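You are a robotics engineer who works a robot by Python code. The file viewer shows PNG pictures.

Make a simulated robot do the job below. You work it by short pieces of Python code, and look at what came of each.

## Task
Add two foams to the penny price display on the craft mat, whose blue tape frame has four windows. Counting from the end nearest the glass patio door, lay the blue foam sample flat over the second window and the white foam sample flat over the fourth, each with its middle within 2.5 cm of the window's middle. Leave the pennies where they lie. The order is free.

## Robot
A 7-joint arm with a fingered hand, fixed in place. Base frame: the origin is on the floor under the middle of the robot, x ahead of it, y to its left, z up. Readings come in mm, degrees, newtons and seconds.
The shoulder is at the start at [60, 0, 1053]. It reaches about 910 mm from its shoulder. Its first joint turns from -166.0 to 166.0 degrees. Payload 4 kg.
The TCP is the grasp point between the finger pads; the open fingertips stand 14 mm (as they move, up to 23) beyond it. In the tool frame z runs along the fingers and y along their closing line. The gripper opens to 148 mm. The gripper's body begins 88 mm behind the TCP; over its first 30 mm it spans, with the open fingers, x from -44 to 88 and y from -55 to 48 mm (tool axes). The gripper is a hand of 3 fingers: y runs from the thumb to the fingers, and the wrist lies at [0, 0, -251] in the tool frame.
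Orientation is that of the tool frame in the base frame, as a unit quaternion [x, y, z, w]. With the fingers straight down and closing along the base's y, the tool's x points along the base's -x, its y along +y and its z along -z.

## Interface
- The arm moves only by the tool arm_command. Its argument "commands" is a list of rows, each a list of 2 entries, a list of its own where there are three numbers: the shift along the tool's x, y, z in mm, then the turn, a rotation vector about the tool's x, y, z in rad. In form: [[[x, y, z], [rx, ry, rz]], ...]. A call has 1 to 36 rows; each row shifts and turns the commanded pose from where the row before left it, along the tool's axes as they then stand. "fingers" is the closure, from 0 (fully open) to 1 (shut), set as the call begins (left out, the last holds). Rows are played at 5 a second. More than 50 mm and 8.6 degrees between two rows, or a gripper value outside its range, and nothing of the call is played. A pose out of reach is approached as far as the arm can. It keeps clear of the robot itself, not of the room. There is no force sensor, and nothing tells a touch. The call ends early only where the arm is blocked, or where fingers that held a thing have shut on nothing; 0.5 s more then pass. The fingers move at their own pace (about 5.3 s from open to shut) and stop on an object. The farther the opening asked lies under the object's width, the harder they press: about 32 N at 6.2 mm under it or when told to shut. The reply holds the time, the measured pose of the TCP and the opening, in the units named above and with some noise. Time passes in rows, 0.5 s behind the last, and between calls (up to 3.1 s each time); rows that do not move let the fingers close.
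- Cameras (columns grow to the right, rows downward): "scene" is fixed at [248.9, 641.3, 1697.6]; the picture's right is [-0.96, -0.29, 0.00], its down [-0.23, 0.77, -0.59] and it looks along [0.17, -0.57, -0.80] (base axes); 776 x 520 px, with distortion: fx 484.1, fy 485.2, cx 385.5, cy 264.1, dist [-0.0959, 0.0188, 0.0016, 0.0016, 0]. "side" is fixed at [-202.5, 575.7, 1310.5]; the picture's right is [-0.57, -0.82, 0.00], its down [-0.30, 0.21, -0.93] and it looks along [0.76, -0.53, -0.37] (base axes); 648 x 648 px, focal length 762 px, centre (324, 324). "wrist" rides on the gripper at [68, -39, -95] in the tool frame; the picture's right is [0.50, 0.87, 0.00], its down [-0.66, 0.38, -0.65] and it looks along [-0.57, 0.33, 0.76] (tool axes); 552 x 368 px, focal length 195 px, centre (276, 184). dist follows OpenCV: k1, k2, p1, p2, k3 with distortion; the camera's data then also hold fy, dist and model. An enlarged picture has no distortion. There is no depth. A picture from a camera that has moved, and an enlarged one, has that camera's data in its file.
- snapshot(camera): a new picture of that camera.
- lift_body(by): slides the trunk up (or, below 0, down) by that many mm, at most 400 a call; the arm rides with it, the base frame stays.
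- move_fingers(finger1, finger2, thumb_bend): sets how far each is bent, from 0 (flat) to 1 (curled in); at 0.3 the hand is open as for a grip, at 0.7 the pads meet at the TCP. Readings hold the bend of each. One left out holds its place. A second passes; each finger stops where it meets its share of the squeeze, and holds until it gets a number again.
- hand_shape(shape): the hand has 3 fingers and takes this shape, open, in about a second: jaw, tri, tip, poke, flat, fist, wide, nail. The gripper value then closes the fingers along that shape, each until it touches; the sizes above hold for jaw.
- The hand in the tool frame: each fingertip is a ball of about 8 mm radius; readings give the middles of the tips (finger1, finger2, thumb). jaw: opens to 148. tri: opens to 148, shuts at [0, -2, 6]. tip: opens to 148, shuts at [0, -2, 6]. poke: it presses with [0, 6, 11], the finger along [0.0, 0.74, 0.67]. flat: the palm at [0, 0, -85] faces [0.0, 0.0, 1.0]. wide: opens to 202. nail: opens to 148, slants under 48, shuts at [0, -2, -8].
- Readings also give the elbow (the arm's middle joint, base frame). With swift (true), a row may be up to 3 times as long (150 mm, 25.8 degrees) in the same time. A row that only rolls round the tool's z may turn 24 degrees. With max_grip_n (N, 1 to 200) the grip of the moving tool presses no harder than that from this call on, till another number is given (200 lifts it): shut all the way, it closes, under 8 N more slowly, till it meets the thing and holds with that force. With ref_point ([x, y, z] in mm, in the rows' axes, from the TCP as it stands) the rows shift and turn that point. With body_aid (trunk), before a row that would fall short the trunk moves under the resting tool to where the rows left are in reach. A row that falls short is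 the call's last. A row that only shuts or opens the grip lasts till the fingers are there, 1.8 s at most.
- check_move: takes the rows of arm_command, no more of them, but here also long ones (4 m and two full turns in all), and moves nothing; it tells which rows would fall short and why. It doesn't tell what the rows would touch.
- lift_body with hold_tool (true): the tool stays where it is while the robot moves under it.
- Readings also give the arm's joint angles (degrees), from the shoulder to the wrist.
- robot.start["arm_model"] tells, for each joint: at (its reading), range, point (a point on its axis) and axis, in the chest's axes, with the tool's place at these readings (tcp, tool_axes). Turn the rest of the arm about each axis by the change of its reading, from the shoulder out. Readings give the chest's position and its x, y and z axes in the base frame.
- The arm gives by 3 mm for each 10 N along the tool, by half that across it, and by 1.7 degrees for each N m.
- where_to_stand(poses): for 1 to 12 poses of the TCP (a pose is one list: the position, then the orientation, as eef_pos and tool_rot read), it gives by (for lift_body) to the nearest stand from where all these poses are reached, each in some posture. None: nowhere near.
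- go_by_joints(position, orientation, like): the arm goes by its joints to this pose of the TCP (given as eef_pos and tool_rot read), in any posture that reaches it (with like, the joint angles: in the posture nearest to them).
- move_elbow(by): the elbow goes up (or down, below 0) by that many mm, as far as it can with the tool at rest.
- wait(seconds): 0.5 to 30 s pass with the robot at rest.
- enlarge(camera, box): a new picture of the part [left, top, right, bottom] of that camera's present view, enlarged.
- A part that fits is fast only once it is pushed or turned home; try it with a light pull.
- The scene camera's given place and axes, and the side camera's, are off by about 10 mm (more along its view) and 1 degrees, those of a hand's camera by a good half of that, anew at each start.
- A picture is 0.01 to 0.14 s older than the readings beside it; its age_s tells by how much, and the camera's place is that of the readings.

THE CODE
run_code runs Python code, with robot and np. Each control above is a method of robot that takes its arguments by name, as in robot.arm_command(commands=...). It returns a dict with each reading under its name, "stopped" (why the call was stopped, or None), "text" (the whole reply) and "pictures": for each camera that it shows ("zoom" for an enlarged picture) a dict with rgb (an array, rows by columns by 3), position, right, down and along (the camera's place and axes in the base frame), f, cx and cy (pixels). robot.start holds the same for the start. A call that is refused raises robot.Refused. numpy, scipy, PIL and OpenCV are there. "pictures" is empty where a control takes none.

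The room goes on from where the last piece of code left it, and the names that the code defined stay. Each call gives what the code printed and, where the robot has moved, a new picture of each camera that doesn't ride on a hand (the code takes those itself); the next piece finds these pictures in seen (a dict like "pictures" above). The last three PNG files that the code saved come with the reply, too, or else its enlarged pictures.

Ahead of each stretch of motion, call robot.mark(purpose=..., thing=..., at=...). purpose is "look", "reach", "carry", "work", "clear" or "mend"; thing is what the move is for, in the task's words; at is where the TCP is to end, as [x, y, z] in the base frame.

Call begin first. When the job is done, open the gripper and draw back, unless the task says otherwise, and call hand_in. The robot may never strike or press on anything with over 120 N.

Request:
begin()

```text
The code runs in /workdir/runs/start0.
time_s: 0.0
eef_pos: [499.8, -171.7, 1169.2]
tool_rot: [0.0, 1.0, -0.001, 0.0]
width: 147.9
shape: jaw
bend: [0.3, 0.3, 0.3]
fingertips: [[70.9, 40.5, 6.2], [-71.0, 40.8, 6.6], [-0.1, -82.5, 5.6]]
joint angles: [33.9, 21.3, 19.1, 64.3, -6.8, 95.3, -106.7]
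elbow: [194.0, -78.0, 1353.9]
trunk travel left (down, up): [-488.0, 102.0]
chest position: [-0.1, 0.3, 1052.3]
chest axes: [[1.0, 0.0, -0.0001], [0.0, 1.0, 0.0], [0.0001, 0.0, 1.0]]
at 0 s; pictures: scene, side
```

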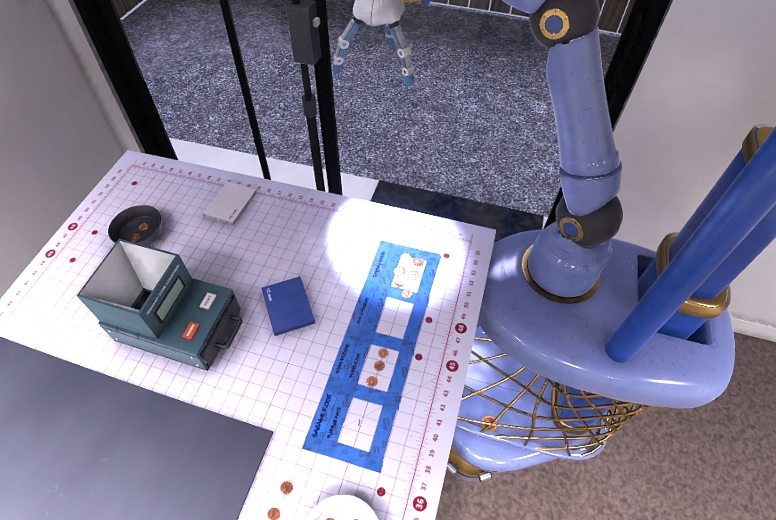

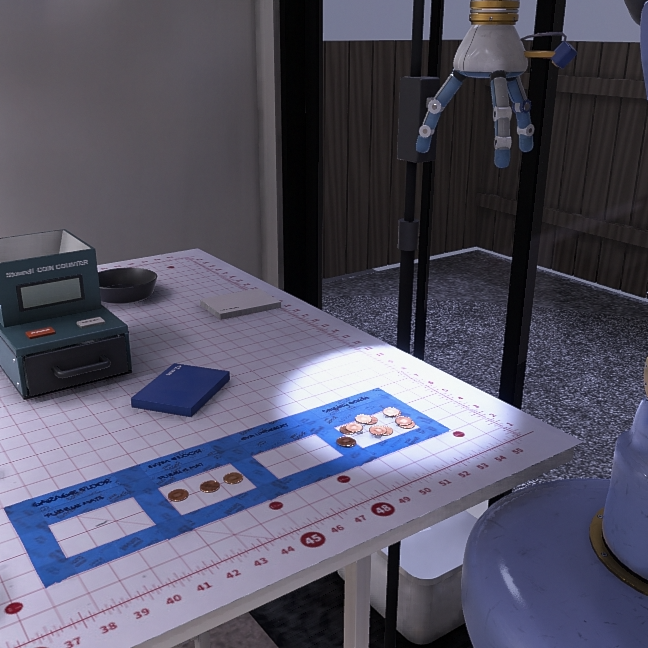

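```python
print(robot.start.keys())
for k,v in robot.start.items():
    if k not in('pictures','text'): print(k,v)
for c,p in robot.start['pictures'].items():
    print(c,{k:(v if k!='rgb' else v.shape) for k,v in p.items()})
a=robot.enlarge(camera='scene',box=[180,160,340,350])
b=robot.enlarge(camera='scene',box=[290,225,470,485])
w=robot.snapshot(camera='wrist')
from PIL import Image
Image.fromarray(a['pictures']['zoom']['rgb']).save('a.png')
Image.fromarray(b['pictures']['zoom']['rgb']).save('b.png')
Image.fromarray(w['pictures']['wrist']['rgb']).save('w.png')
for r in (a,b,w):
  for c,p in r['pictures'].items():
    print(c,{k:(v if k!='rgb' else v.shape) for k,v in p.items()})
```

```text
dict_keys(['stopped', 'text', 'time_s', 'eef_pos', 'tool_rot', 'width', 'shape', 'bend', 'fingertips', 'joint angles', 'elbow', 'trunk travel left (down, up)', 'chest position', 'chest axes', 'pictures', 'arm_model'])
stopped None
time_s 0.0
eef_pos [499.8, -171.7, 1169.2]
tool_rot [0.0, 1.0, -0.001, 0.0]
width 147.9
shape jaw
bend [0.3, 0.3, 0.3]
fingertips [[70.9, 40.5, 6.2], [-71.0, 40.8, 6.6], [-0.1, -82.5, 5.6]]
joint angles [33.9, 21.3, 19.1, 64.3, -6.8, 95.3, -106.7]
elbow [194.0, -78.0, 1353.9]
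trunk travel left (down, up) [-488.0, 102.0]
chest position [-0.1, 0.3, 1052.3]
chest axes [[1.0, 0.0, -0.0001], [0.0, 1.0, 0.0], [0.0001, 0.0, 1.0]]
arm_model {'at': [33.94, 21.35, 19.07, 64.35, -6.84, 95.34, -106.7], 'range': [[-164.0, 164.0], [-84.0, 118.0], [-147.0, 147.0], [2.0, 147.0], [-164.0, 164.0], [-115.0, 115.0], [-172.0, 172.0]], 'point': [[59.9, 0.0, -161.7], [59.9, 0.0, 0.2], [90.4, -20.5, 94.3], [194.9, -76.5, 301.2], [289.1, -109.4, 346.9], [498.8, -172.4, 367.4], [498.8, -172.4, 297.4]], 'axis': [[0.0001, 0.0, -1.0], [0.5583, 0.8296, 0.0], [0.3019, -0.2032, 0.9314], [0.2752, 0.954, 0.119], [0.9535, -0.2867, 0.0932], [0.2879, 0.9577, 0.0003], [0.0002, 0.0003, -1.0]], 'slides': [False, False, False, False, False, False, False], 'tcp': [498.8, -172.3, 116.7], 'tool_axes': [[-1.0, 0.0006, -0.0002], [0.0006, 1.0, 0.0003], [0.0002, 0.0003, -1.0]]}
scene {'position': array([ 248.9,  641.3, 1697.6]), 'right': array([-0.9567, -0.2911,  0.    ]), 'down': array([-0.234 ,  0.769 , -0.5949]), 'along': array([ 0.1731, -0.5691, -0.8038]), 'f': 484.1, 'cx': 385.5, 'cy': 264.1, 'fy': 485.2, 'dist': array([-0.0959,  0.0188,  0.0016,  0.0016,  0.    ]), 'model': 'radial', 'age_s': 0.103, 'rgb': (520, 776, 3)}
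wrist {'position': array([ 432.7, -211.4, 1263.7]), 'right': array([-0.5001,  0.866 ,  0.001 ]), 'down': array([0.6553, 0.3777, 0.6541]), 'along': array([ 0.5661,  0.3278, -0.7564]), 'f': 194.7, 'cx': 276.0, 'cy': 184.0, 'age_s': 0.023, 'rgb': (368, 552, 3)}
side {'position': array([-202.5,  575.7, 1310.5]), 'right': array([-0.5737, -0.8191,  0.    ]), 'down': array([-0.3027,  0.212 , -0.9292]), 'along': array([ 0.7611, -0.5331, -0.3696]), 'f': 761.9, 'cx': 324.0, 'cy': 324.0, 'age_s': 0.078, 'rgb': (648, 648, 3)}
zoom {'position': array([ 248.9,  641.3, 1697.6]), 'right': array([-0.9567, -0.2911,  0.    ]), 'down': array([-0.234 ,  0.769 , -0.5949]), 'along': array([ 0.1731, -0.5691, -0.8038]), 'f': 1296.7, 'cx': 731.2, 'cy': 285.4, 'age_s': 0.103, 'rgb': (519, 776, 3)}
zoom {'position': array([ 248.9,  641.3, 1697.6]), 'right': array([-0.9567, -0.2911,  0.    ]), 'down': array([-0.234 ,  0.769 , -0.5949]), 'along': array([ 0.1731, -0.5691, -0.8038]), 'f': 950.7, 'cx': 399.5, 'cy': 76.9, 'age_s': 0.103, 'rgb': (519, 776, 3)}
wrist {'position': array([ 432.7, -211.4, 1263.7]), 'right': array([-0.5001,  0.866 ,  0.001 ]), 'down': array([0.6553, 0.3777, 0.6541]), 'along': array([ 0.5661,  0.3278, -0.7564]), 'f': 194.7, 'cx': 276.0, 'cy': 184.0, 'age_s': 0.023, 'rgb': (368, 552, 3)}
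at 0 s; pictures: a.png, b.png, w.png
```

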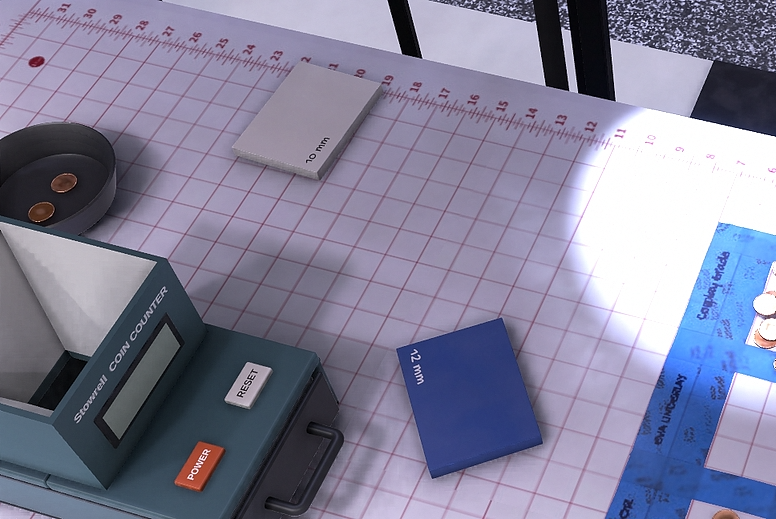

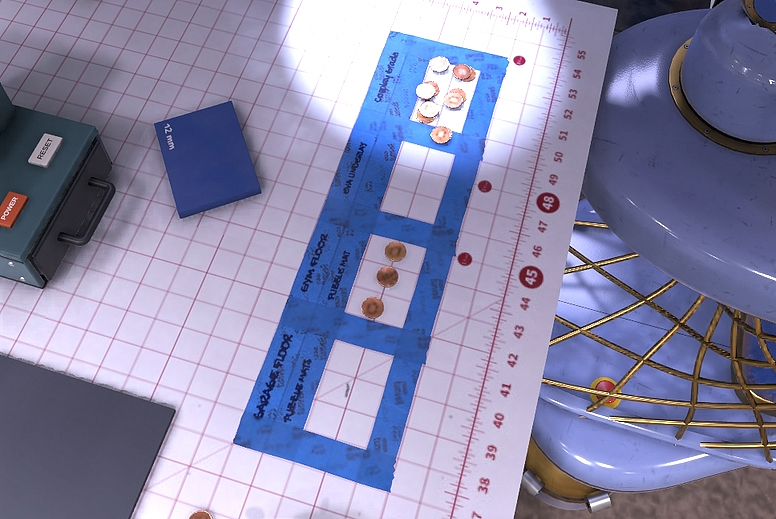

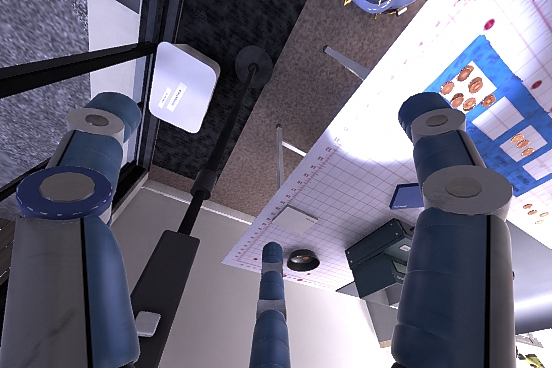

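```python
Z={}
def zoom(name,cam,box,save=True):
    r=robot.enlarge(camera=cam,box=box); p=r['pictures']['zoom']; Z[name]=p
    if save: Image.fromarray(p['rgb']).save(name+'.png')
    print(name,p['rgb'].shape,p['f'],p['cx'],p['cy'])
    return p
zoom('sd_foam','side',[110,270,300,430])
zoom('sd_fr1','side',[220,360,460,520])
zoom('sd_fr2','side',[0,430,270,600])
Z['sc_foam']=a['pictures']['zoom'];Z['sc_fr']=b['pictures']['zoom'];Z['w0']=w['pictures']['wrist']
```

```text
sd_foam (648, 648, 3) 2598.5 729.9 235.3
sd_fr1 (648, 648, 3) 2057.1 280.8 10.8
sd_fr2 (648, 648, 3) 1828.6 777.6 -129.6
at 0 s; pictures: sd_foam.png, sd_fr1.png, sd_fr2.png
```

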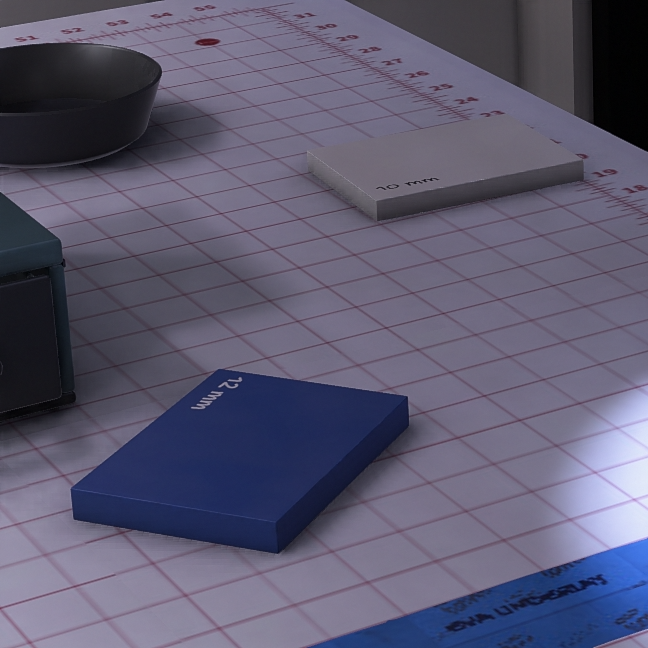

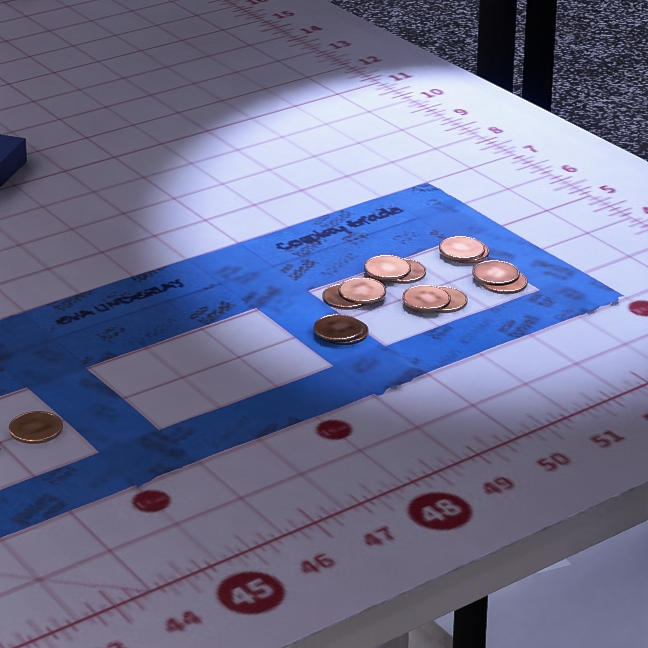

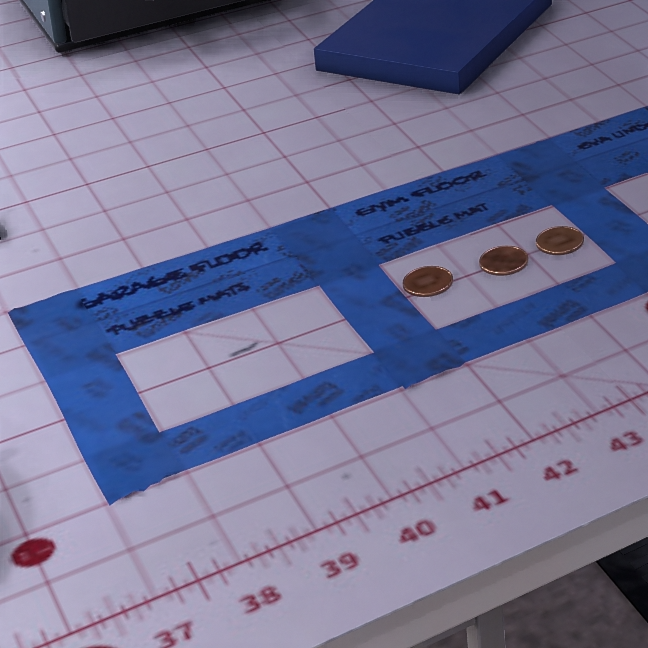

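```python
def ray(p,uv):
    d=p['along']+p['right']*(uv[0]-p['cx'])/p['f']+p['down']*(uv[1]-p['cy'])/p['f']
    return np.array(p['position'],float),d/np.linalg.norm(d)
def tri(*obs):
    A=np.zeros((3,3));b=np.zeros(3);R=[]
    for n,uv in obs:
        o,d=ray(Z[n],uv);M=np.eye(3)-np.outer(d,d);A+=M;b+=M@o;R.append((o,d))
    x=np.linalg.solve(A,b)
    return x,[round(float(np.linalg.norm(np.cross(x-o,d))),1) for o,d in R]
def onz(n,uv,z):
    o,d=ray(Z[n] if isinstance(n,str) else n,uv);return o+d*(z-o[2])/d[2]
np.set_printoptions(precision=1,suppress=True)
P={
'b1':(('sc_foam',(397,348)),('sd_foam',(220,369))),
'b2':(('sc_foam',(502,318)),('sd_foam',(408,396))),
'b3':(('sc_foam',(541,433)),('sd_foam',(276,521))),
'b4':(('sc_foam',(430,468)),('sd_foam',(71,489))),
'w1':(('sc_foam',(232,148)),('sd_foam',(307,151))),
'w2':(('sc_foam',(305,61)),('sd_foam',(503,112))),
'w3':(('sc_foam',(383,84)),('sd_foam',(584,159))),
'w4':(('sc_foam',(318,172)),('sd_foam',(377,201))),
'W2a':(('sc_fr',(402,141)),('sd_fr1',(257,309))),
'W2b':(('sc_fr',(455,155)),('sd_fr1',(333,365))),
'W2c':(('sc_fr',(434,225)),('sd_fr1',(160,430))),
'W2d':(('sc_fr',(379,210)),('sd_fr1',(88,368))),
'W4a':(('sc_fr',(335,340)),('sd_fr2',(319,286))),
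'W4b':(('sc_fr',(394,357)),('sd_fr2',(373,352))),
'W4c':(('sc_fr',(367,449)),('sd_fr2',(161,432))),
'W4d':(('sc_fr',(303,429)),('sd_fr2',(117,354))),
'F1':(('sc_fr',(391,32)),('sd_fr1',(431,182))),
'F2':(('sc_fr',(508,58)),('sd_fr1',(626,298))),
'F3':(('sc_fr',(390,491)),('sd_fr2',(110,505))),
'F4':(('sc_fr',(233,442)),('sd_fr2',(8,310))),
}
X={}
for k,o in P.items():
    X[k],e=tri(*o);print(k,X[k],e)
for g in (['b1','b2','b3','b4'],['w1','w2','w3','w4'],['W2a','W2b','W2c','W2d'],['W4a','W4b','W4c','W4d']):
    q=np.array([X[k] for k in g]);print(g,q.mean(0),[round(np.linalg.norm(q[i]-q[(i+1)%4]),1) for i in range(4)],[round(np.degrees(np.arctan2(*(q[(i+1)%4]-q[i])[1::-1])),1) for i in range(4)])
```

```text
b1 [638.1 214.2 904. ] [7.6, 7.6]
b2 [574.7 168.  905.1] [8.0, 8.0]
b3 [509.3 252.4 907.4] [8.2, 8.2]
b4 [571.9 299.1 906.2] [7.7, 7.7]
w1 [860.9  67.7 895.7] [7.9, 7.9]
w2 [848.2 -35.  900.5] [10.7, 10.7]
w3 [772.5 -33.  898.1] [9.3, 9.3]
w4 [778.6  73.2 897.8] [8.6, 8.6]
W2a [397.5 158.5 895.1] [8.6, 8.6]
W2b [342.7 160.5 897.3] [8.8, 8.8]
W2c [341.  240.1 898.3] [8.0, 8.0]
W2d [395.2 238.9 896.4] [7.9, 7.9]
W4a [392.  370.6 899.1] [6.5, 6.5]
W4b [338.6 371.  900.8] [6.7, 6.7]
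W4c [336.6 449.6 902. ] [6.2, 6.2]
W4d [391.8 448.9 900. ] [5.8, 5.8]
F1 [450.2  26.  892.9] [8.3, 8.3]
F2 [321.3  25.8 893.3] [9.7, 9.7]
F3 [309.3 474.7 902.5] [6.2, 6.2]
F4 [442.4 474.9 900.3] [5.6, 5.6]
['b1', 'b2', 'b3', 'b4'] [573.5 233.4 905.7] [np.float64(78.4), np.float64(106.9), np.float64(78.1), np.float64(107.6)] [np.float64(-143.9), np.float64(127.8), np.float64(36.7), np.float64(-52.1)]
['w1', 'w2', 'w3', 'w4'] [815.   18.2 898. ] [np.float64(103.6), np.float64(75.8), np.float64(106.4), np.float64(82.5)] [np.float64(-97.0), np.float64(178.5), np.float64(86.7), np.float64(-3.8)]
['W2a', 'W2b', 'W2c', 'W2d'] [369.1 199.5 896.8] [np.float64(54.9), np.float64(79.6), np.float64(54.2), np.float64(80.5)] [np.float64(177.9), np.float64(91.2), np.float64(-1.3), np.float64(-88.4)]
['W4a', 'W4b', 'W4c', 'W4d'] [364.8 410.  900.5] [np.float64(53.4), np.float64(78.7), np.float64(55.2), np.float64(78.2)] [np.float64(179.7), np.float64(91.5), np.float64(-0.7), np.float64(-89.8)]
at 0 s; pictures: none, as the robot has not moved
```

```python
zoom('sc_hand','scene',[315,0,445,100])
zoom('sd_hand','side',[400,30,560,190])
zoom('w_fr','wrist',[420,20,552,210])
from scipy.spatial.transform import Rotation as Rot
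def proj(p,x):
    d=np.array(x)-p['position'];z=d@p['along'];return np.array([p['cx']+p['f']*(d@p['right'])/z,p['cy']+p['f']*(d@p['down'])/z])
S=robot.start
R0=Rot.from_quat(S['tool_rot']).as_matrix()
tips0=[np.array(S['eef_pos'])+R0@np.array(t) for t in S['fingertips']]
for t in tips0: print(t,proj(Z['sc_hand'],t),proj(Z['sd_hand'],t),proj(Z['w0'],t))
```

```text
sc_hand (519, 776, 3) 2353.1 417.1 1325.4
sd_hand (648, 648, 3) 3085.7 -307.8 1190.7
w_fr (368, 552, 3) 377.0 17.4 317.6
[ 428.9 -131.2 1162.9] [554.7 494.2] [425.8 500.9] [414.2 110. ]
[ 570.8 -130.9 1162.5] [205.6 433.2] [101.1 445.3] [276.6 242.8]
[ 499.9 -254.2 1163.8] [466.3 295.7] [520.5 436. ] [137.6 110.7]
at 0 s; pictures: sc_hand.png, sd_hand.png, w_fr.png
```

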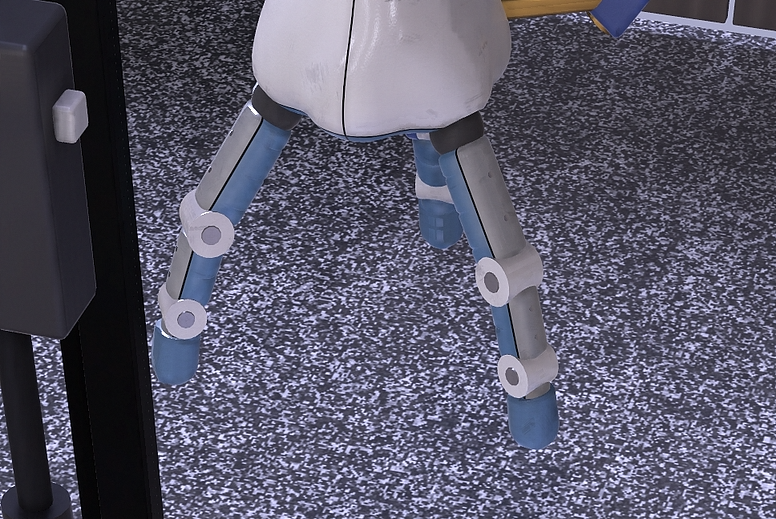

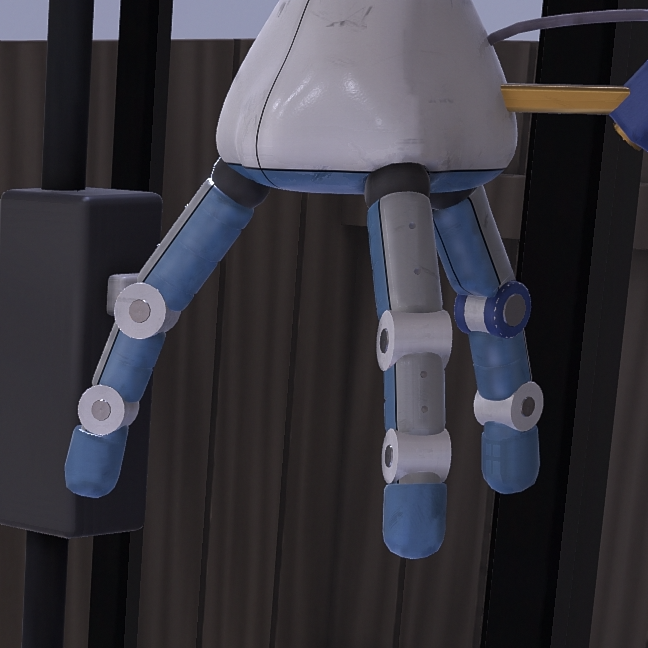

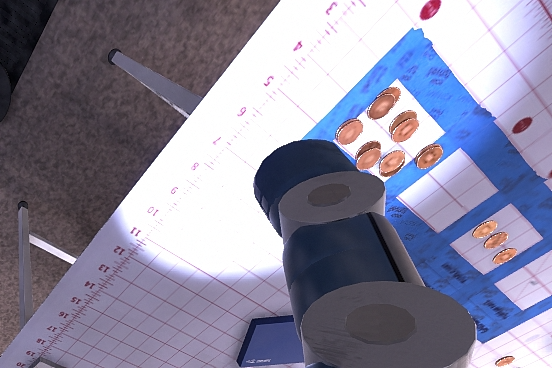

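```python
def up(name,k=2):
    im=Image.fromarray(Z[name]['rgb']);im.resize((im.width*k,im.height*k),Image.LANCZOS).save(name+'.png')
zoom('w_white','wrist',[250,185,350,251],False);up('w_white')
zoom('w_fr2','wrist',[455,85,552,175],False);up('w_fr2')
zoom('w_blue','wrist',[360,165,450,225],False);up('w_blue')
```

```text
w_white (368, 552, 3) 1074.5 143.5 -3.7
w_fr2 (368, 552, 3) 795.9 -576.5 404.8
w_blue (368, 552, 3) 1193.9 -515.2 116.5
at 0 s; pictures: w_white.png, w_fr2.png, w_blue.png
```

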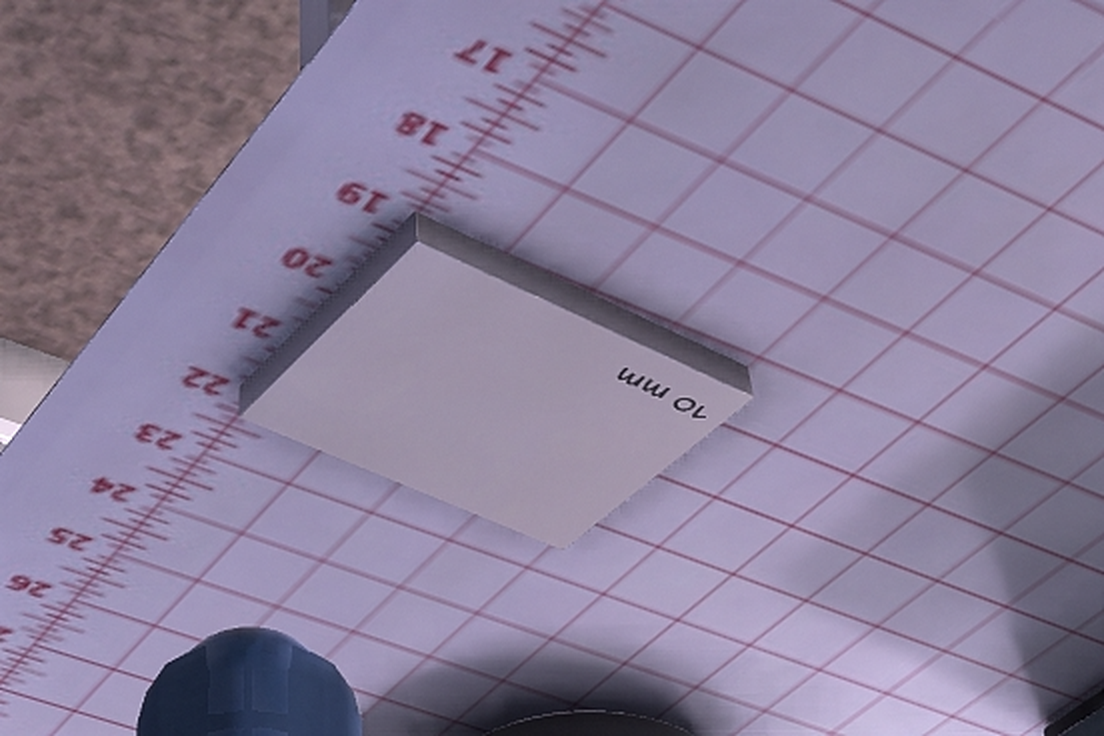

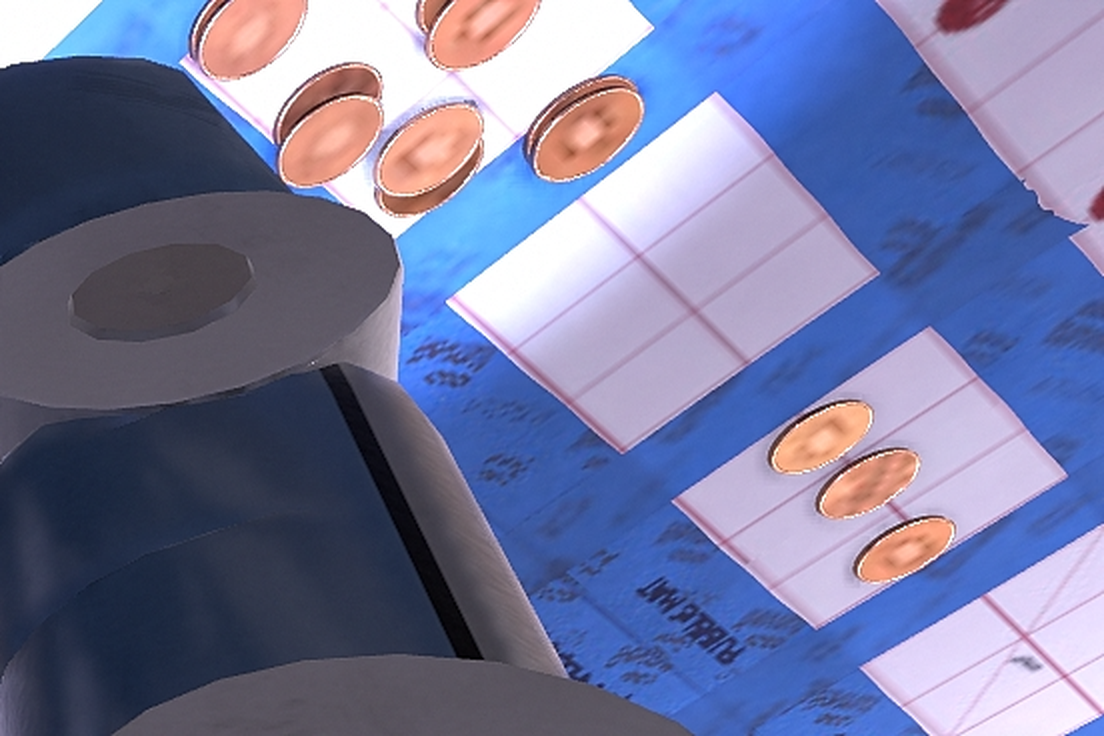

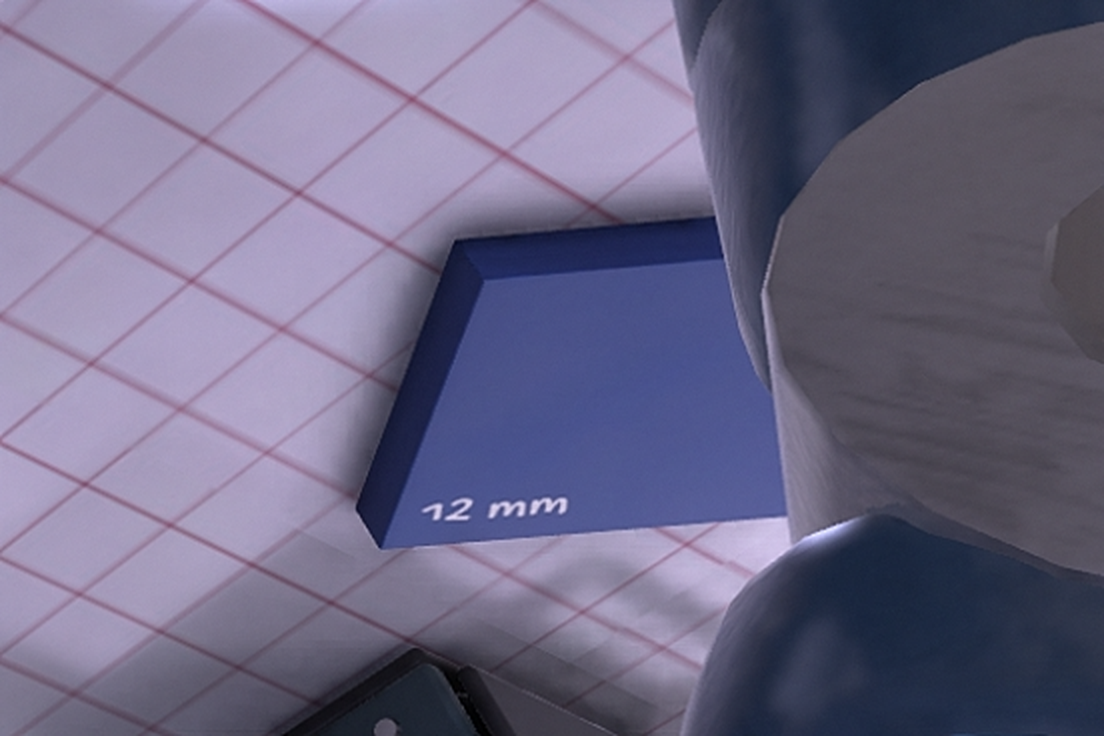

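```python
from scipy.optimize import least_squares
OBS={k:list(v) for k,v in P.items()}
h=lambda u,v:(u/2,v/2)
OBS['b1'].append(('w_blue',h(381,549)));OBS['b2'].append(('w_blue',h(483,280)))
OBS['w1'].append(('w_white',h(563,549)));OBS['w2'].append(('w_white',h(241,414)));OBS['w3'].append(('w_white',h(417,242)));OBS['w4'].append(('w_white',h(753,396)))
OBS['W2a'].append(('w_fr2',h(445,301)));OBS['W2b'].append(('w_fr2',h(716,92)));OBS['W2c'].append(('w_fr2',h(880,272)));OBS['W2d'].append(('w_fr2',h(622,455)))
OBS['W4a'].append(('w_fr2',h(860,666)))
OBS['F2'].append(('w_fr',(417,26)))
KNOWN=[(tips0[0],'sc_hand',(534,427)),(tips0[1],'sc_hand',(175,365)),(tips0[2],'sc_hand',(440,230)),
(tips0[0],'sd_hand',(414,532)),(tips0[1],'sd_hand',(91,474)),(tips0[2],'sd_hand',(510,470))]
def camof(n): return 0 if n.startswith('sc') else 1 if n.startswith('sd') else 2
def corr(p,c):
    B=np.array([p['right'],p['down'],p['along']]).T
    B2=B@Rot.from_rotvec(np.radians(c[3:6])).as_matrix()
    q=dict(p);q['position']=p['position']+B@c[:3];q['right'],q['down'],q['along']=B2.T
    return q
def hoff(k): return 12 if k[0]=='b' else 10 if k[0]=='w' else 0
def solve(verbose=True):
    global C,ZT,PT
    keys=list(OBS)
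    x0=np.concatenate([np.zeros(18),[897]]+[onz(OBS[k][0][0],OBS[k][0][1],897)[:2] for k in keys])
    def res(x):
        c=x[:18].reshape(3,6);r=[]
        r+=list((c/np.array([[8,8,14,.8,.8,.8],[8,8,14,.8,.8,.8],[4,4,6,.5,.5,.5]])).ravel())
        cache={}
        def cam(n):
            if n not in cache: cache[n]=corr(Z[n],c[camof(n)])
            return cache[n]
        for i,k in enumerate(keys):
            pt=np.array([x[19+2*i],x[20+2*i],x[18]+hoff(k)])
            for n,uv in OBS[k]:
                p=cam(n);z=(pt-p['position'])@p['along']
                r+=list((proj(p,pt)-uv)*z/p['f']/0.7)
        for pt,n,uv in KNOWN:
            p=cam(n);z=(pt-p['position'])@p['along']
            r+=list((proj(p,pt)-uv)*z/p['f']/1.5)
        return np.array(r)
    s=least_squares(res,x0);x=s.x
    C=x[:18].reshape(3,6);ZT=x[18];PT={k:np.array([x[19+2*i],x[20+2*i],ZT+hoff(k)]) for i,k in enumerate(keys)}
    sd=np.sqrt(np.diag(np.linalg.inv(s.jac.T@s.jac)))
    print(np.round(C,2).tolist(),'ZT',ZT,'+-',sd[18],'xy sd',sd[19:21],'rms',np.sqrt(np.mean(s.fun**2)),'max',np.abs(s.fun).max())
    for g in (['b1','b2','b3','b4'],['w1','w2','w3','w4'],['W2a','W2b','W2c','W2d'],['W4a','W4b','W4c','W4d'],['F1','F2','F3','F4']):
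        q=np.array([PT[k] for k in g]);print(g[0],q.mean(0),np.array([np.linalg.norm(q[i]-q[(i+1)%4]) for i in range(4)]),np.array([np.degrees(np.arctan2(*(q[(i+1)%4]-q[i])[1::-1])) for i in range(4)]))
    return s
s=solve();print(s.fun[-12:])
for k in PT:print(k,PT[k])
```

```text
[[-0.6, 9.45, 14.86, -0.56, 0.6, 0.15], [0.58, -0.26, -2.26, 0.46, 0.15, -0.2], [2.33, -3.94, 8.64, 0.24, 0.34, 0.05]] ZT 912.4307486628309 +- 2.2134094810631306 xy sd [2.7 2.9] rms 0.6326553560879624 max 2.7187335571899554
b1 [546.5 249.1 924.4] [ 74.6 100.2  74.7 100.3] [-142.9  127.1   37.2  -52.9]
w1 [768.5  47.9 922.4] [101.1  73.8 100.8  75.2] [-94.4 177.   86.5  -2.8]
W2a [352.5 214.9 912.4] [51.8 76.  51.1 76.8] [179.1  90.2  -0.  -89.3]
W4a [351.8 416.7 912.4] [50.6 76.  52.5 75.3] [-179.8   90.6   -0.5  -90.9]
F1 [364.1 265.3 912.4] [123.8 427.7 127.8 428. ] [179.9  90.4   0.1 -90.1]
[-0.5  0.5  0.1  0.5  0.3 -0.3  0.1  0.1  0.2  0.4 -0.2 -0.4]
b1 [606.4 231.6 924.4]
b2 [546.9 186.6 924.4]
b3 [486.5 266.5 924.4]
b4 [546.  311.6 924.4]
w1 [809.5  96.4 922.4]
w2 [801.8  -4.4 922.4]
w3 [728.2  -0.5 922.4]
w4 [734.4 100.1 922.4]
W2a [378.7 176.3 912.4]
W2b [326.9 177.1 912.4]
W2c [326.6 253.1 912.4]
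W2d [377.7 253.1 912.4]
W4a [377.  378.9 912.4]
W4b [326.4 378.7 912.4]
W4c [325.6 454.7 912.4]
W4d [378.1 454.3 912.4]
F1 [426.7  51.3 912.4]
F2 [302.9  51.4 912.4]
F3 [299.6 479.1 912.4]
F4 [427.3 479.3 912.4]
at 0 s; pictures: none, as the robot has not moved
```

```python
import cv2
def cam(n): return corr(Z[n],C[camof(n)])
def ortho(p,x0,x1,y0,y1,z,k=4):
    # picture: up = +x, left = +y
    xs=x1-(np.arange(int((x1-x0)*k))+.5)/k; ys=y1-(np.arange(int((y1-y0)*k))+.5)/k
    XX,YY=np.meshgrid(xs,ys,indexing='ij')
    d=np.stack([XX,YY,np.full_like(XX,z)],-1)-p['position'];zz=d@p['along']
    u=p['cx']+p['f']*(d@p['right'])/zz;v=p['cy']+p['f']*(d@p['down'])/zz
    u[zz<=1]=-10
    im=cv2.remap(np.ascontiguousarray(p['rgb']),(u-.5).astype('f4'),(v-.5).astype('f4'),cv2.INTER_CUBIC)
    for x in range(int(np.ceil(x0/20)*20),int(x1),20):
        r=int((x1-x)*k);cv2.line(im,(0,r),(8,r),(0,255,0));cv2.putText(im,str(x),(10,r+4),0,.4,(0,160,0))
    for y in range(int(np.ceil(y0/20)*20),int(y1),20):
        c=int((y1-y)*k);cv2.line(im,(c,0),(c,8),(0,255,0));cv2.putText(im,str(y),(c-12,20),0,.4,(0,255,0))
    return im
zoom('sc_pen','scene',[345,270,435,400],False)
Image.fromarray(ortho(cam('sc_pen'),295,435,120,390,ZT+1.5)).save('o1.png')
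zoom('sc_cnt','scene',[70,195,270,380]);zoom('sd_cnt','side',[0,215,200,415])
def quat(yaw,tilt=0):
    # yaw: base direction of tool y; tilt>0: fingers lean toward tool +y (thumb side lower)
    y=np.array([np.cos(np.radians(yaw)),np.sin(np.radians(yaw)),0]);z=np.array([0,0,-1.]);x=np.cross(y,z)
    return Rot.from_matrix(np.array([x,y,z]).T)*Rot.from_rotvec([-np.radians(tilt),0,0])
for nm,pos,yaw,t in [('blue',[567,264,936],37,3),('W2',[378,226,936],0,3),('wB',[794,46,936],-3.5,3),('wE0',[735,50,933],-3.5,0),('wE5',[735,50,930],-3.5,5),('wE8',[735,50,930],-3.5,8),('wE12',[730,50,930],-3.5,12),('W4',[318,427,930],0,8)]:
    print(nm,robot.where_to_stand(poses=[list(pos)+quat(yaw,t).as_quat().tolist()])['text'])
```

```text
sc_pen (519, 776, 3) 1925.4 370.1 -23.6
sc_cnt (519, 776, 3) 1299.6 989.0 194.7
sd_cnt (648, 648, 3) 2468.6 1049.8 353.2
blue by: 100.0
W2 by: 0.0
wB by: None
wE0 by: None
wE5 by: None
wE8 by: None
wE12 by: 100.0
W4 by: 0.0
at 0 s; pictures: scene, side, o1.png, sc_cnt.png, sd_cnt.png
```

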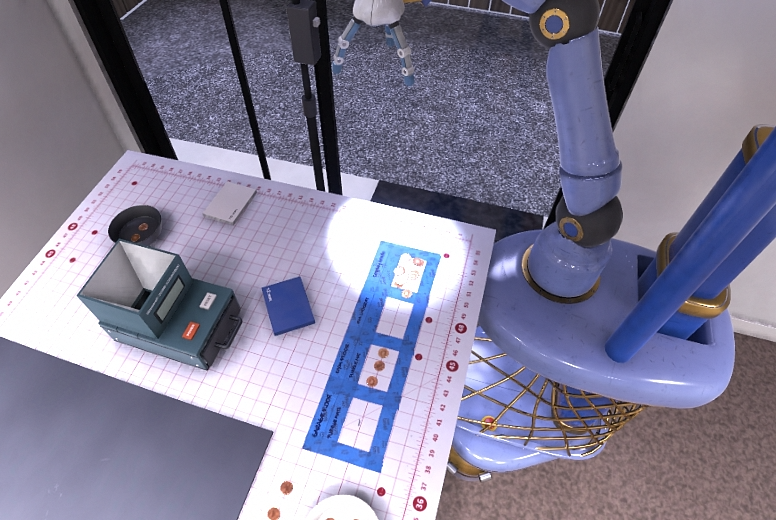

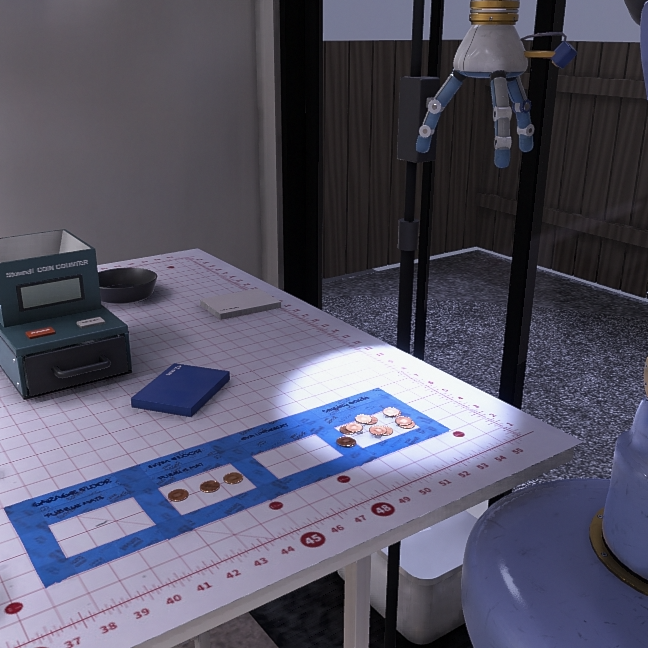

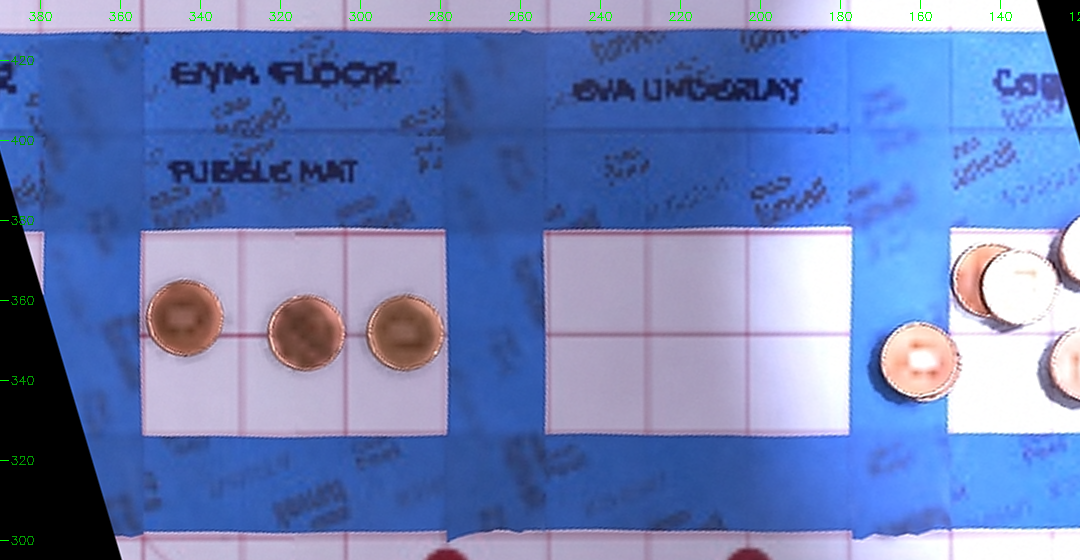

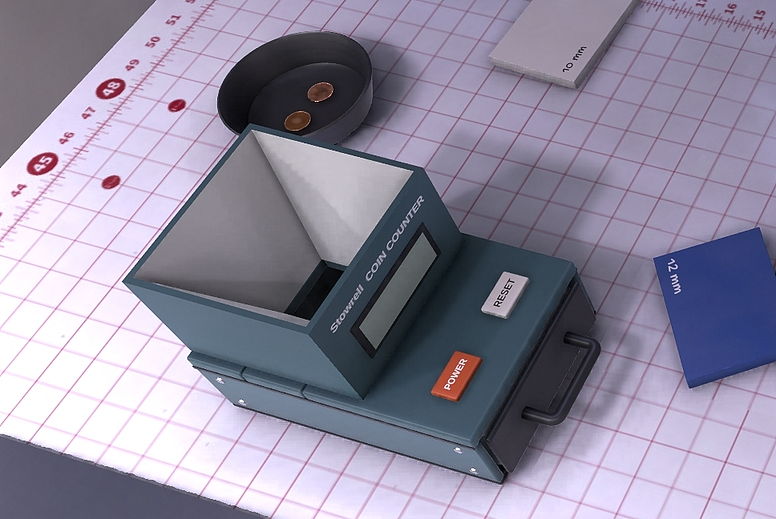

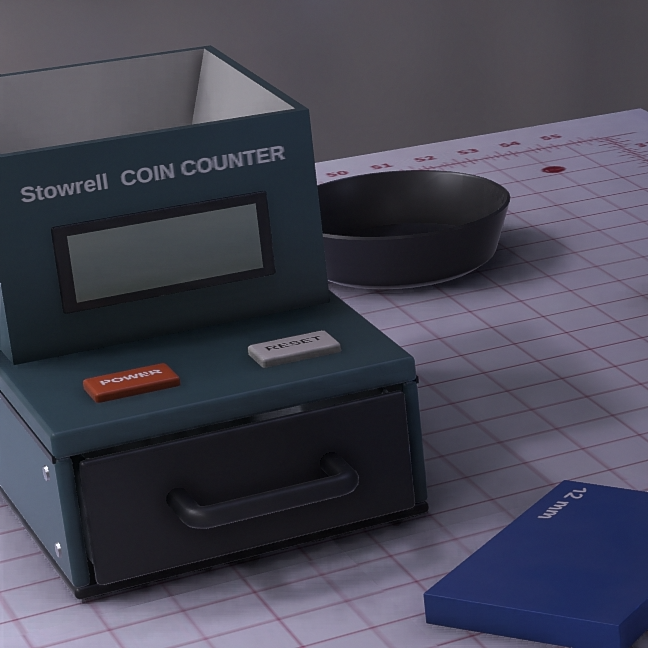

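```python
def tri2(*obs):
    A=np.zeros((3,3));b=np.zeros(3);R=[]
    for n,uv in obs:
        o,d=ray(cam(n),uv);M=np.eye(3)-np.outer(d,d);A+=M;b+=M@o;R.append((o,d))
    x=np.linalg.solve(A,b)
    return x,[round(float(np.linalg.norm(np.cross(x-o,d))),1) for o,d in R]
print('front corner',tri2(('sc_cnt',(573,263)),('sd_cnt',(413,356))))
print('front corner2',tri2(('sc_cnt',(475,441)),('sd_cnt',(52,432))))
print('handle',tri2(('sc_cnt',(594,346)),('sd_cnt',(346,480))),tri2(('sc_cnt',(555,419)),('sd_cnt',(195,518))))
print('hopper',tri2(('sc_cnt',(423,168)),('sd_cnt',(308,109))),tri2(('sc_cnt',(249,124)),('sd_cnt',(211,45))))
print('dish',onz(cam('sc_cnt'),(320,32),ZT+25),onz(cam('sc_cnt'),(373,75),ZT+25))
Z['sd0']=S['pictures']['side']
print('box btn',tri2(('sc_hand',(68,115)),('sd_hand',(115,292)),('w0',(147,324))))
print('box corner',tri2(('sc_hand',(62,339)),('sd_hand',(50,536))))
AM=S['arm_model']
def fk(q,cz=1052.3):
    Rm=np.eye(3);t=np.zeros(3);pts=[]
    for i in range(7):
        p=np.array(AM['point'][i]);pts.append(Rm@p+t+[0,0,cz])
        Ri=Rot.from_rotvec(np.radians(q[i]-AM['at'][i])*np.array(AM['axis'][i])).as_matrix()
        t=t+Rm@(p-Ri@p);Rm=Rm@Ri
    return Rm@np.array(AM['tcp'])+t+[0,0,cz],Rm@np.array(AM['tool_axes']).T,pts
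for e in (2,10,20,30,40,50,64):
    q=list(AM['at']);q[3]=e;_,_,pts=fk(q);print(e,np.linalg.norm(pts[5]-pts[1]))
for x in (725,730,735,740,745,750):
    out=[]
    for t in (5,7,8,9,10,11,12,14,16):
        r=robot.where_to_stand(poses=[[x,50,928]+quat(-3.5,t).as_quat().tolist()])
        out.append((t,r['text'][4:]))
    print(x,out)
```

```text
front corner (array([629.6, 278.5, 977.5]), [0.6, 0.6])
front corner2 (array([625.8, 408.3, 979.7]), [0.2, 0.2])
handle (array([604.3, 316.3, 946.3]), [0.3, 0.3]) (array([604.2, 370.1, 945.7]), [0.1, 0.1])
hopper (array([ 704.7,  283.3, 1055.8]), [0.4, 0.4]) (array([ 825. ,  283. , 1055.4]), [1.1, 1.1])
dish [936.2 122.4 937.4] [873.  149.3 937.4]
box btn (array([ 638.9, -203. , 1212.3]), [2.4, 2.5, 2.0])
box corner (array([ 642.4, -180.1, 1130.2]), [2.7, 2.7])
2 661.2604229779711
10 663.9419837844325
20 662.7469020216494
30 656.5098582005937
40 645.2783784878496
50 629.1380523360629
64 598.5359232662922
725 [(5, 'None'), (7, 'None'), (8, 'None'), (9, '100.0'), (10, '100.0'), (11, '100.0'), (12, '100.0'), (14, '100.0'), (16, '100.0')]
730 [(5, 'None'), (7, 'None'), (8, 'None'), (9, 'None'), (10, '100.0'), (11, '100.0'), (12, '100.0'), (14, '100.0'), (16, '100.0')]
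735 [(5, 'None'), (7, 'None'), (8, 'None'), (9, 'None'), (10, 'None'), (11, '100.0'), (12, '100.0'), (14, '100.0'), (16, '100.0')]
740 [(5, 'None'), (7, 'None'), (8, 'None'), (9, 'None'), (10, 'None'), (11, 'None'), (12, '100.0'), (14, '100.0'), (16, '100.0')]
745 [(5, 'None'), (7, 'None'), (8, 'None'), (9, 'None'), (10, 'None'), (11, 'None'), (12, 'None'), (14, '100.0'), (16, '100.0')]
750 [(5, 'None'), (7, 'None'), (8, 'None'), (9, 'None'), (10, 'None'), (11, 'None'), (12, 'None'), (14, 'None'), (16, '100.0')]
at 0 s; pictures: scene, side
```

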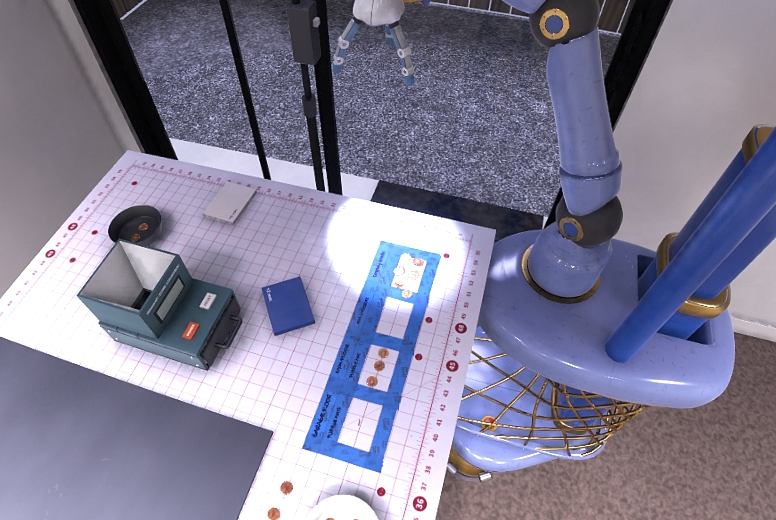

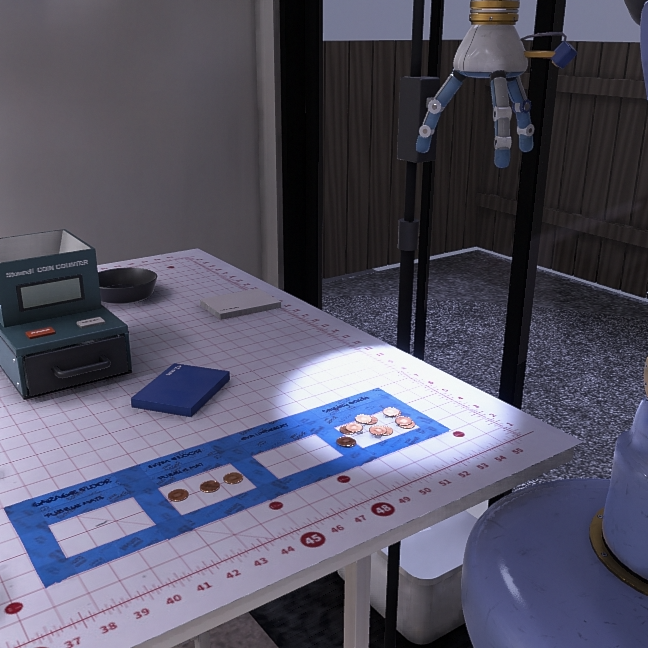

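```python
zoom('sc_sh','scene',[440,210,640,380]);zoom('sd_sh','side',[430,400,648,648]);zoom('w_sh','wrist',[300,0,552,110])
def rows_to(pose0,poses):
    p,Rm=pose0;out=[]
    for p2,R2 in poses:
        out.append([(Rm.inv().apply(np.array(p2,float)-p)).tolist(),(Rm.inv()*R2).as_rotvec().tolist()]);p,Rm=np.array(p2,float),R2
    return out
cur=(np.array(S['eef_pos']),Rot.from_quat(S['tool_rot']))
for dz in (0,100):
  for x,t in ((735,5),(735,8),(735,12),(735,16)):
    r=robot.check_move(commands=rows_to(cur,[([560,100,1020-dz],quat(0,t)),([x,50,930-dz],quat(-3.5,t))]))
    print(dz,x,t,r['text'])
  r=robot.check_move(commands=rows_to(cur,[([540,240,1020-dz],quat(37,3)),([567,264,936-dz],quat(37,3))]));print('blue',dz,r['text'])
```

```text
sc_sh (519, 776, 3) 1441.9 -83.3 165.6
sd_sh (648, 648, 3) 1990.8 -198.6 -198.6
w_sh (368, 552, 3) 426.4 -52.6 403.0
0 735 5 would fall short: row 2 (row 2: the arm is stretched; short by 5.0 mm and 0.0 degrees; the last pose is in reach with the trunk moved by 50.0 mm; with body_aid the robot looks for a place from which the rows are in reach)
fingertips at the last pose, as now bent (base frame): [[780.0, 118.0, 928.0], [771.0, -24.0, 928.0], [653.0, 55.0, 917.0]]
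0 735 8 every row is in reach
fingertips at the last pose, as now bent (base frame): [[780.0, 118.0, 930.0], [771.0, -24.0, 930.0], [654.0, 55.0, 913.0]]
0 735 12 every row is in reach
fingertips at the last pose, as now bent (base frame): [[780.0, 118.0, 933.0], [771.0, -24.0, 933.0], [655.0, 55.0, 908.0]]
0 735 16 every row is in reach
fingertips at the last pose, as now bent (base frame): [[780.0, 118.0, 936.0], [771.0, -24.0, 936.0], [657.0, 55.0, 902.0]]
blue 0 every row is in reach
fingertips at the last pose, as now bent (base frame): [[557.0, 345.0, 933.0], [642.0, 232.0, 933.0], [501.0, 215.0, 927.0]]
100 735 5 every row is in reach
fingertips at the last pose, as now bent (base frame): [[780.0, 118.0, 828.0], [771.0, -23.0, 828.0], [653.0, 55.0, 817.0]]
100 735 8 every row is in reach
fingertips at the last pose, as now bent (base frame): [[780.0, 118.0, 830.0], [771.0, -23.0, 830.0], [654.0, 55.0, 813.0]]
100 735 12 every row is in reach
fingertips at the last pose, as now bent (base frame): [[780.0, 118.0, 833.0], [771.0, -23.0, 833.0], [656.0, 55.0, 808.0]]
100 735 16 every row is in reach
fingertips at the last pose, as now bent (base frame): [[780.0, 118.0, 836.0], [771.0, -23.0, 836.0], [657.0, 55.0, 802.0]]
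blue 100 every row is in reach
fingertips at the last pose, as now bent (base frame): [[557.0, 346.0, 833.0], [642.0, 232.0, 833.0], [501.0, 215.0, 827.0]]
at 0 s; pictures: scene, side, sc_sh.png, sd_sh.png, w_sh.png
```

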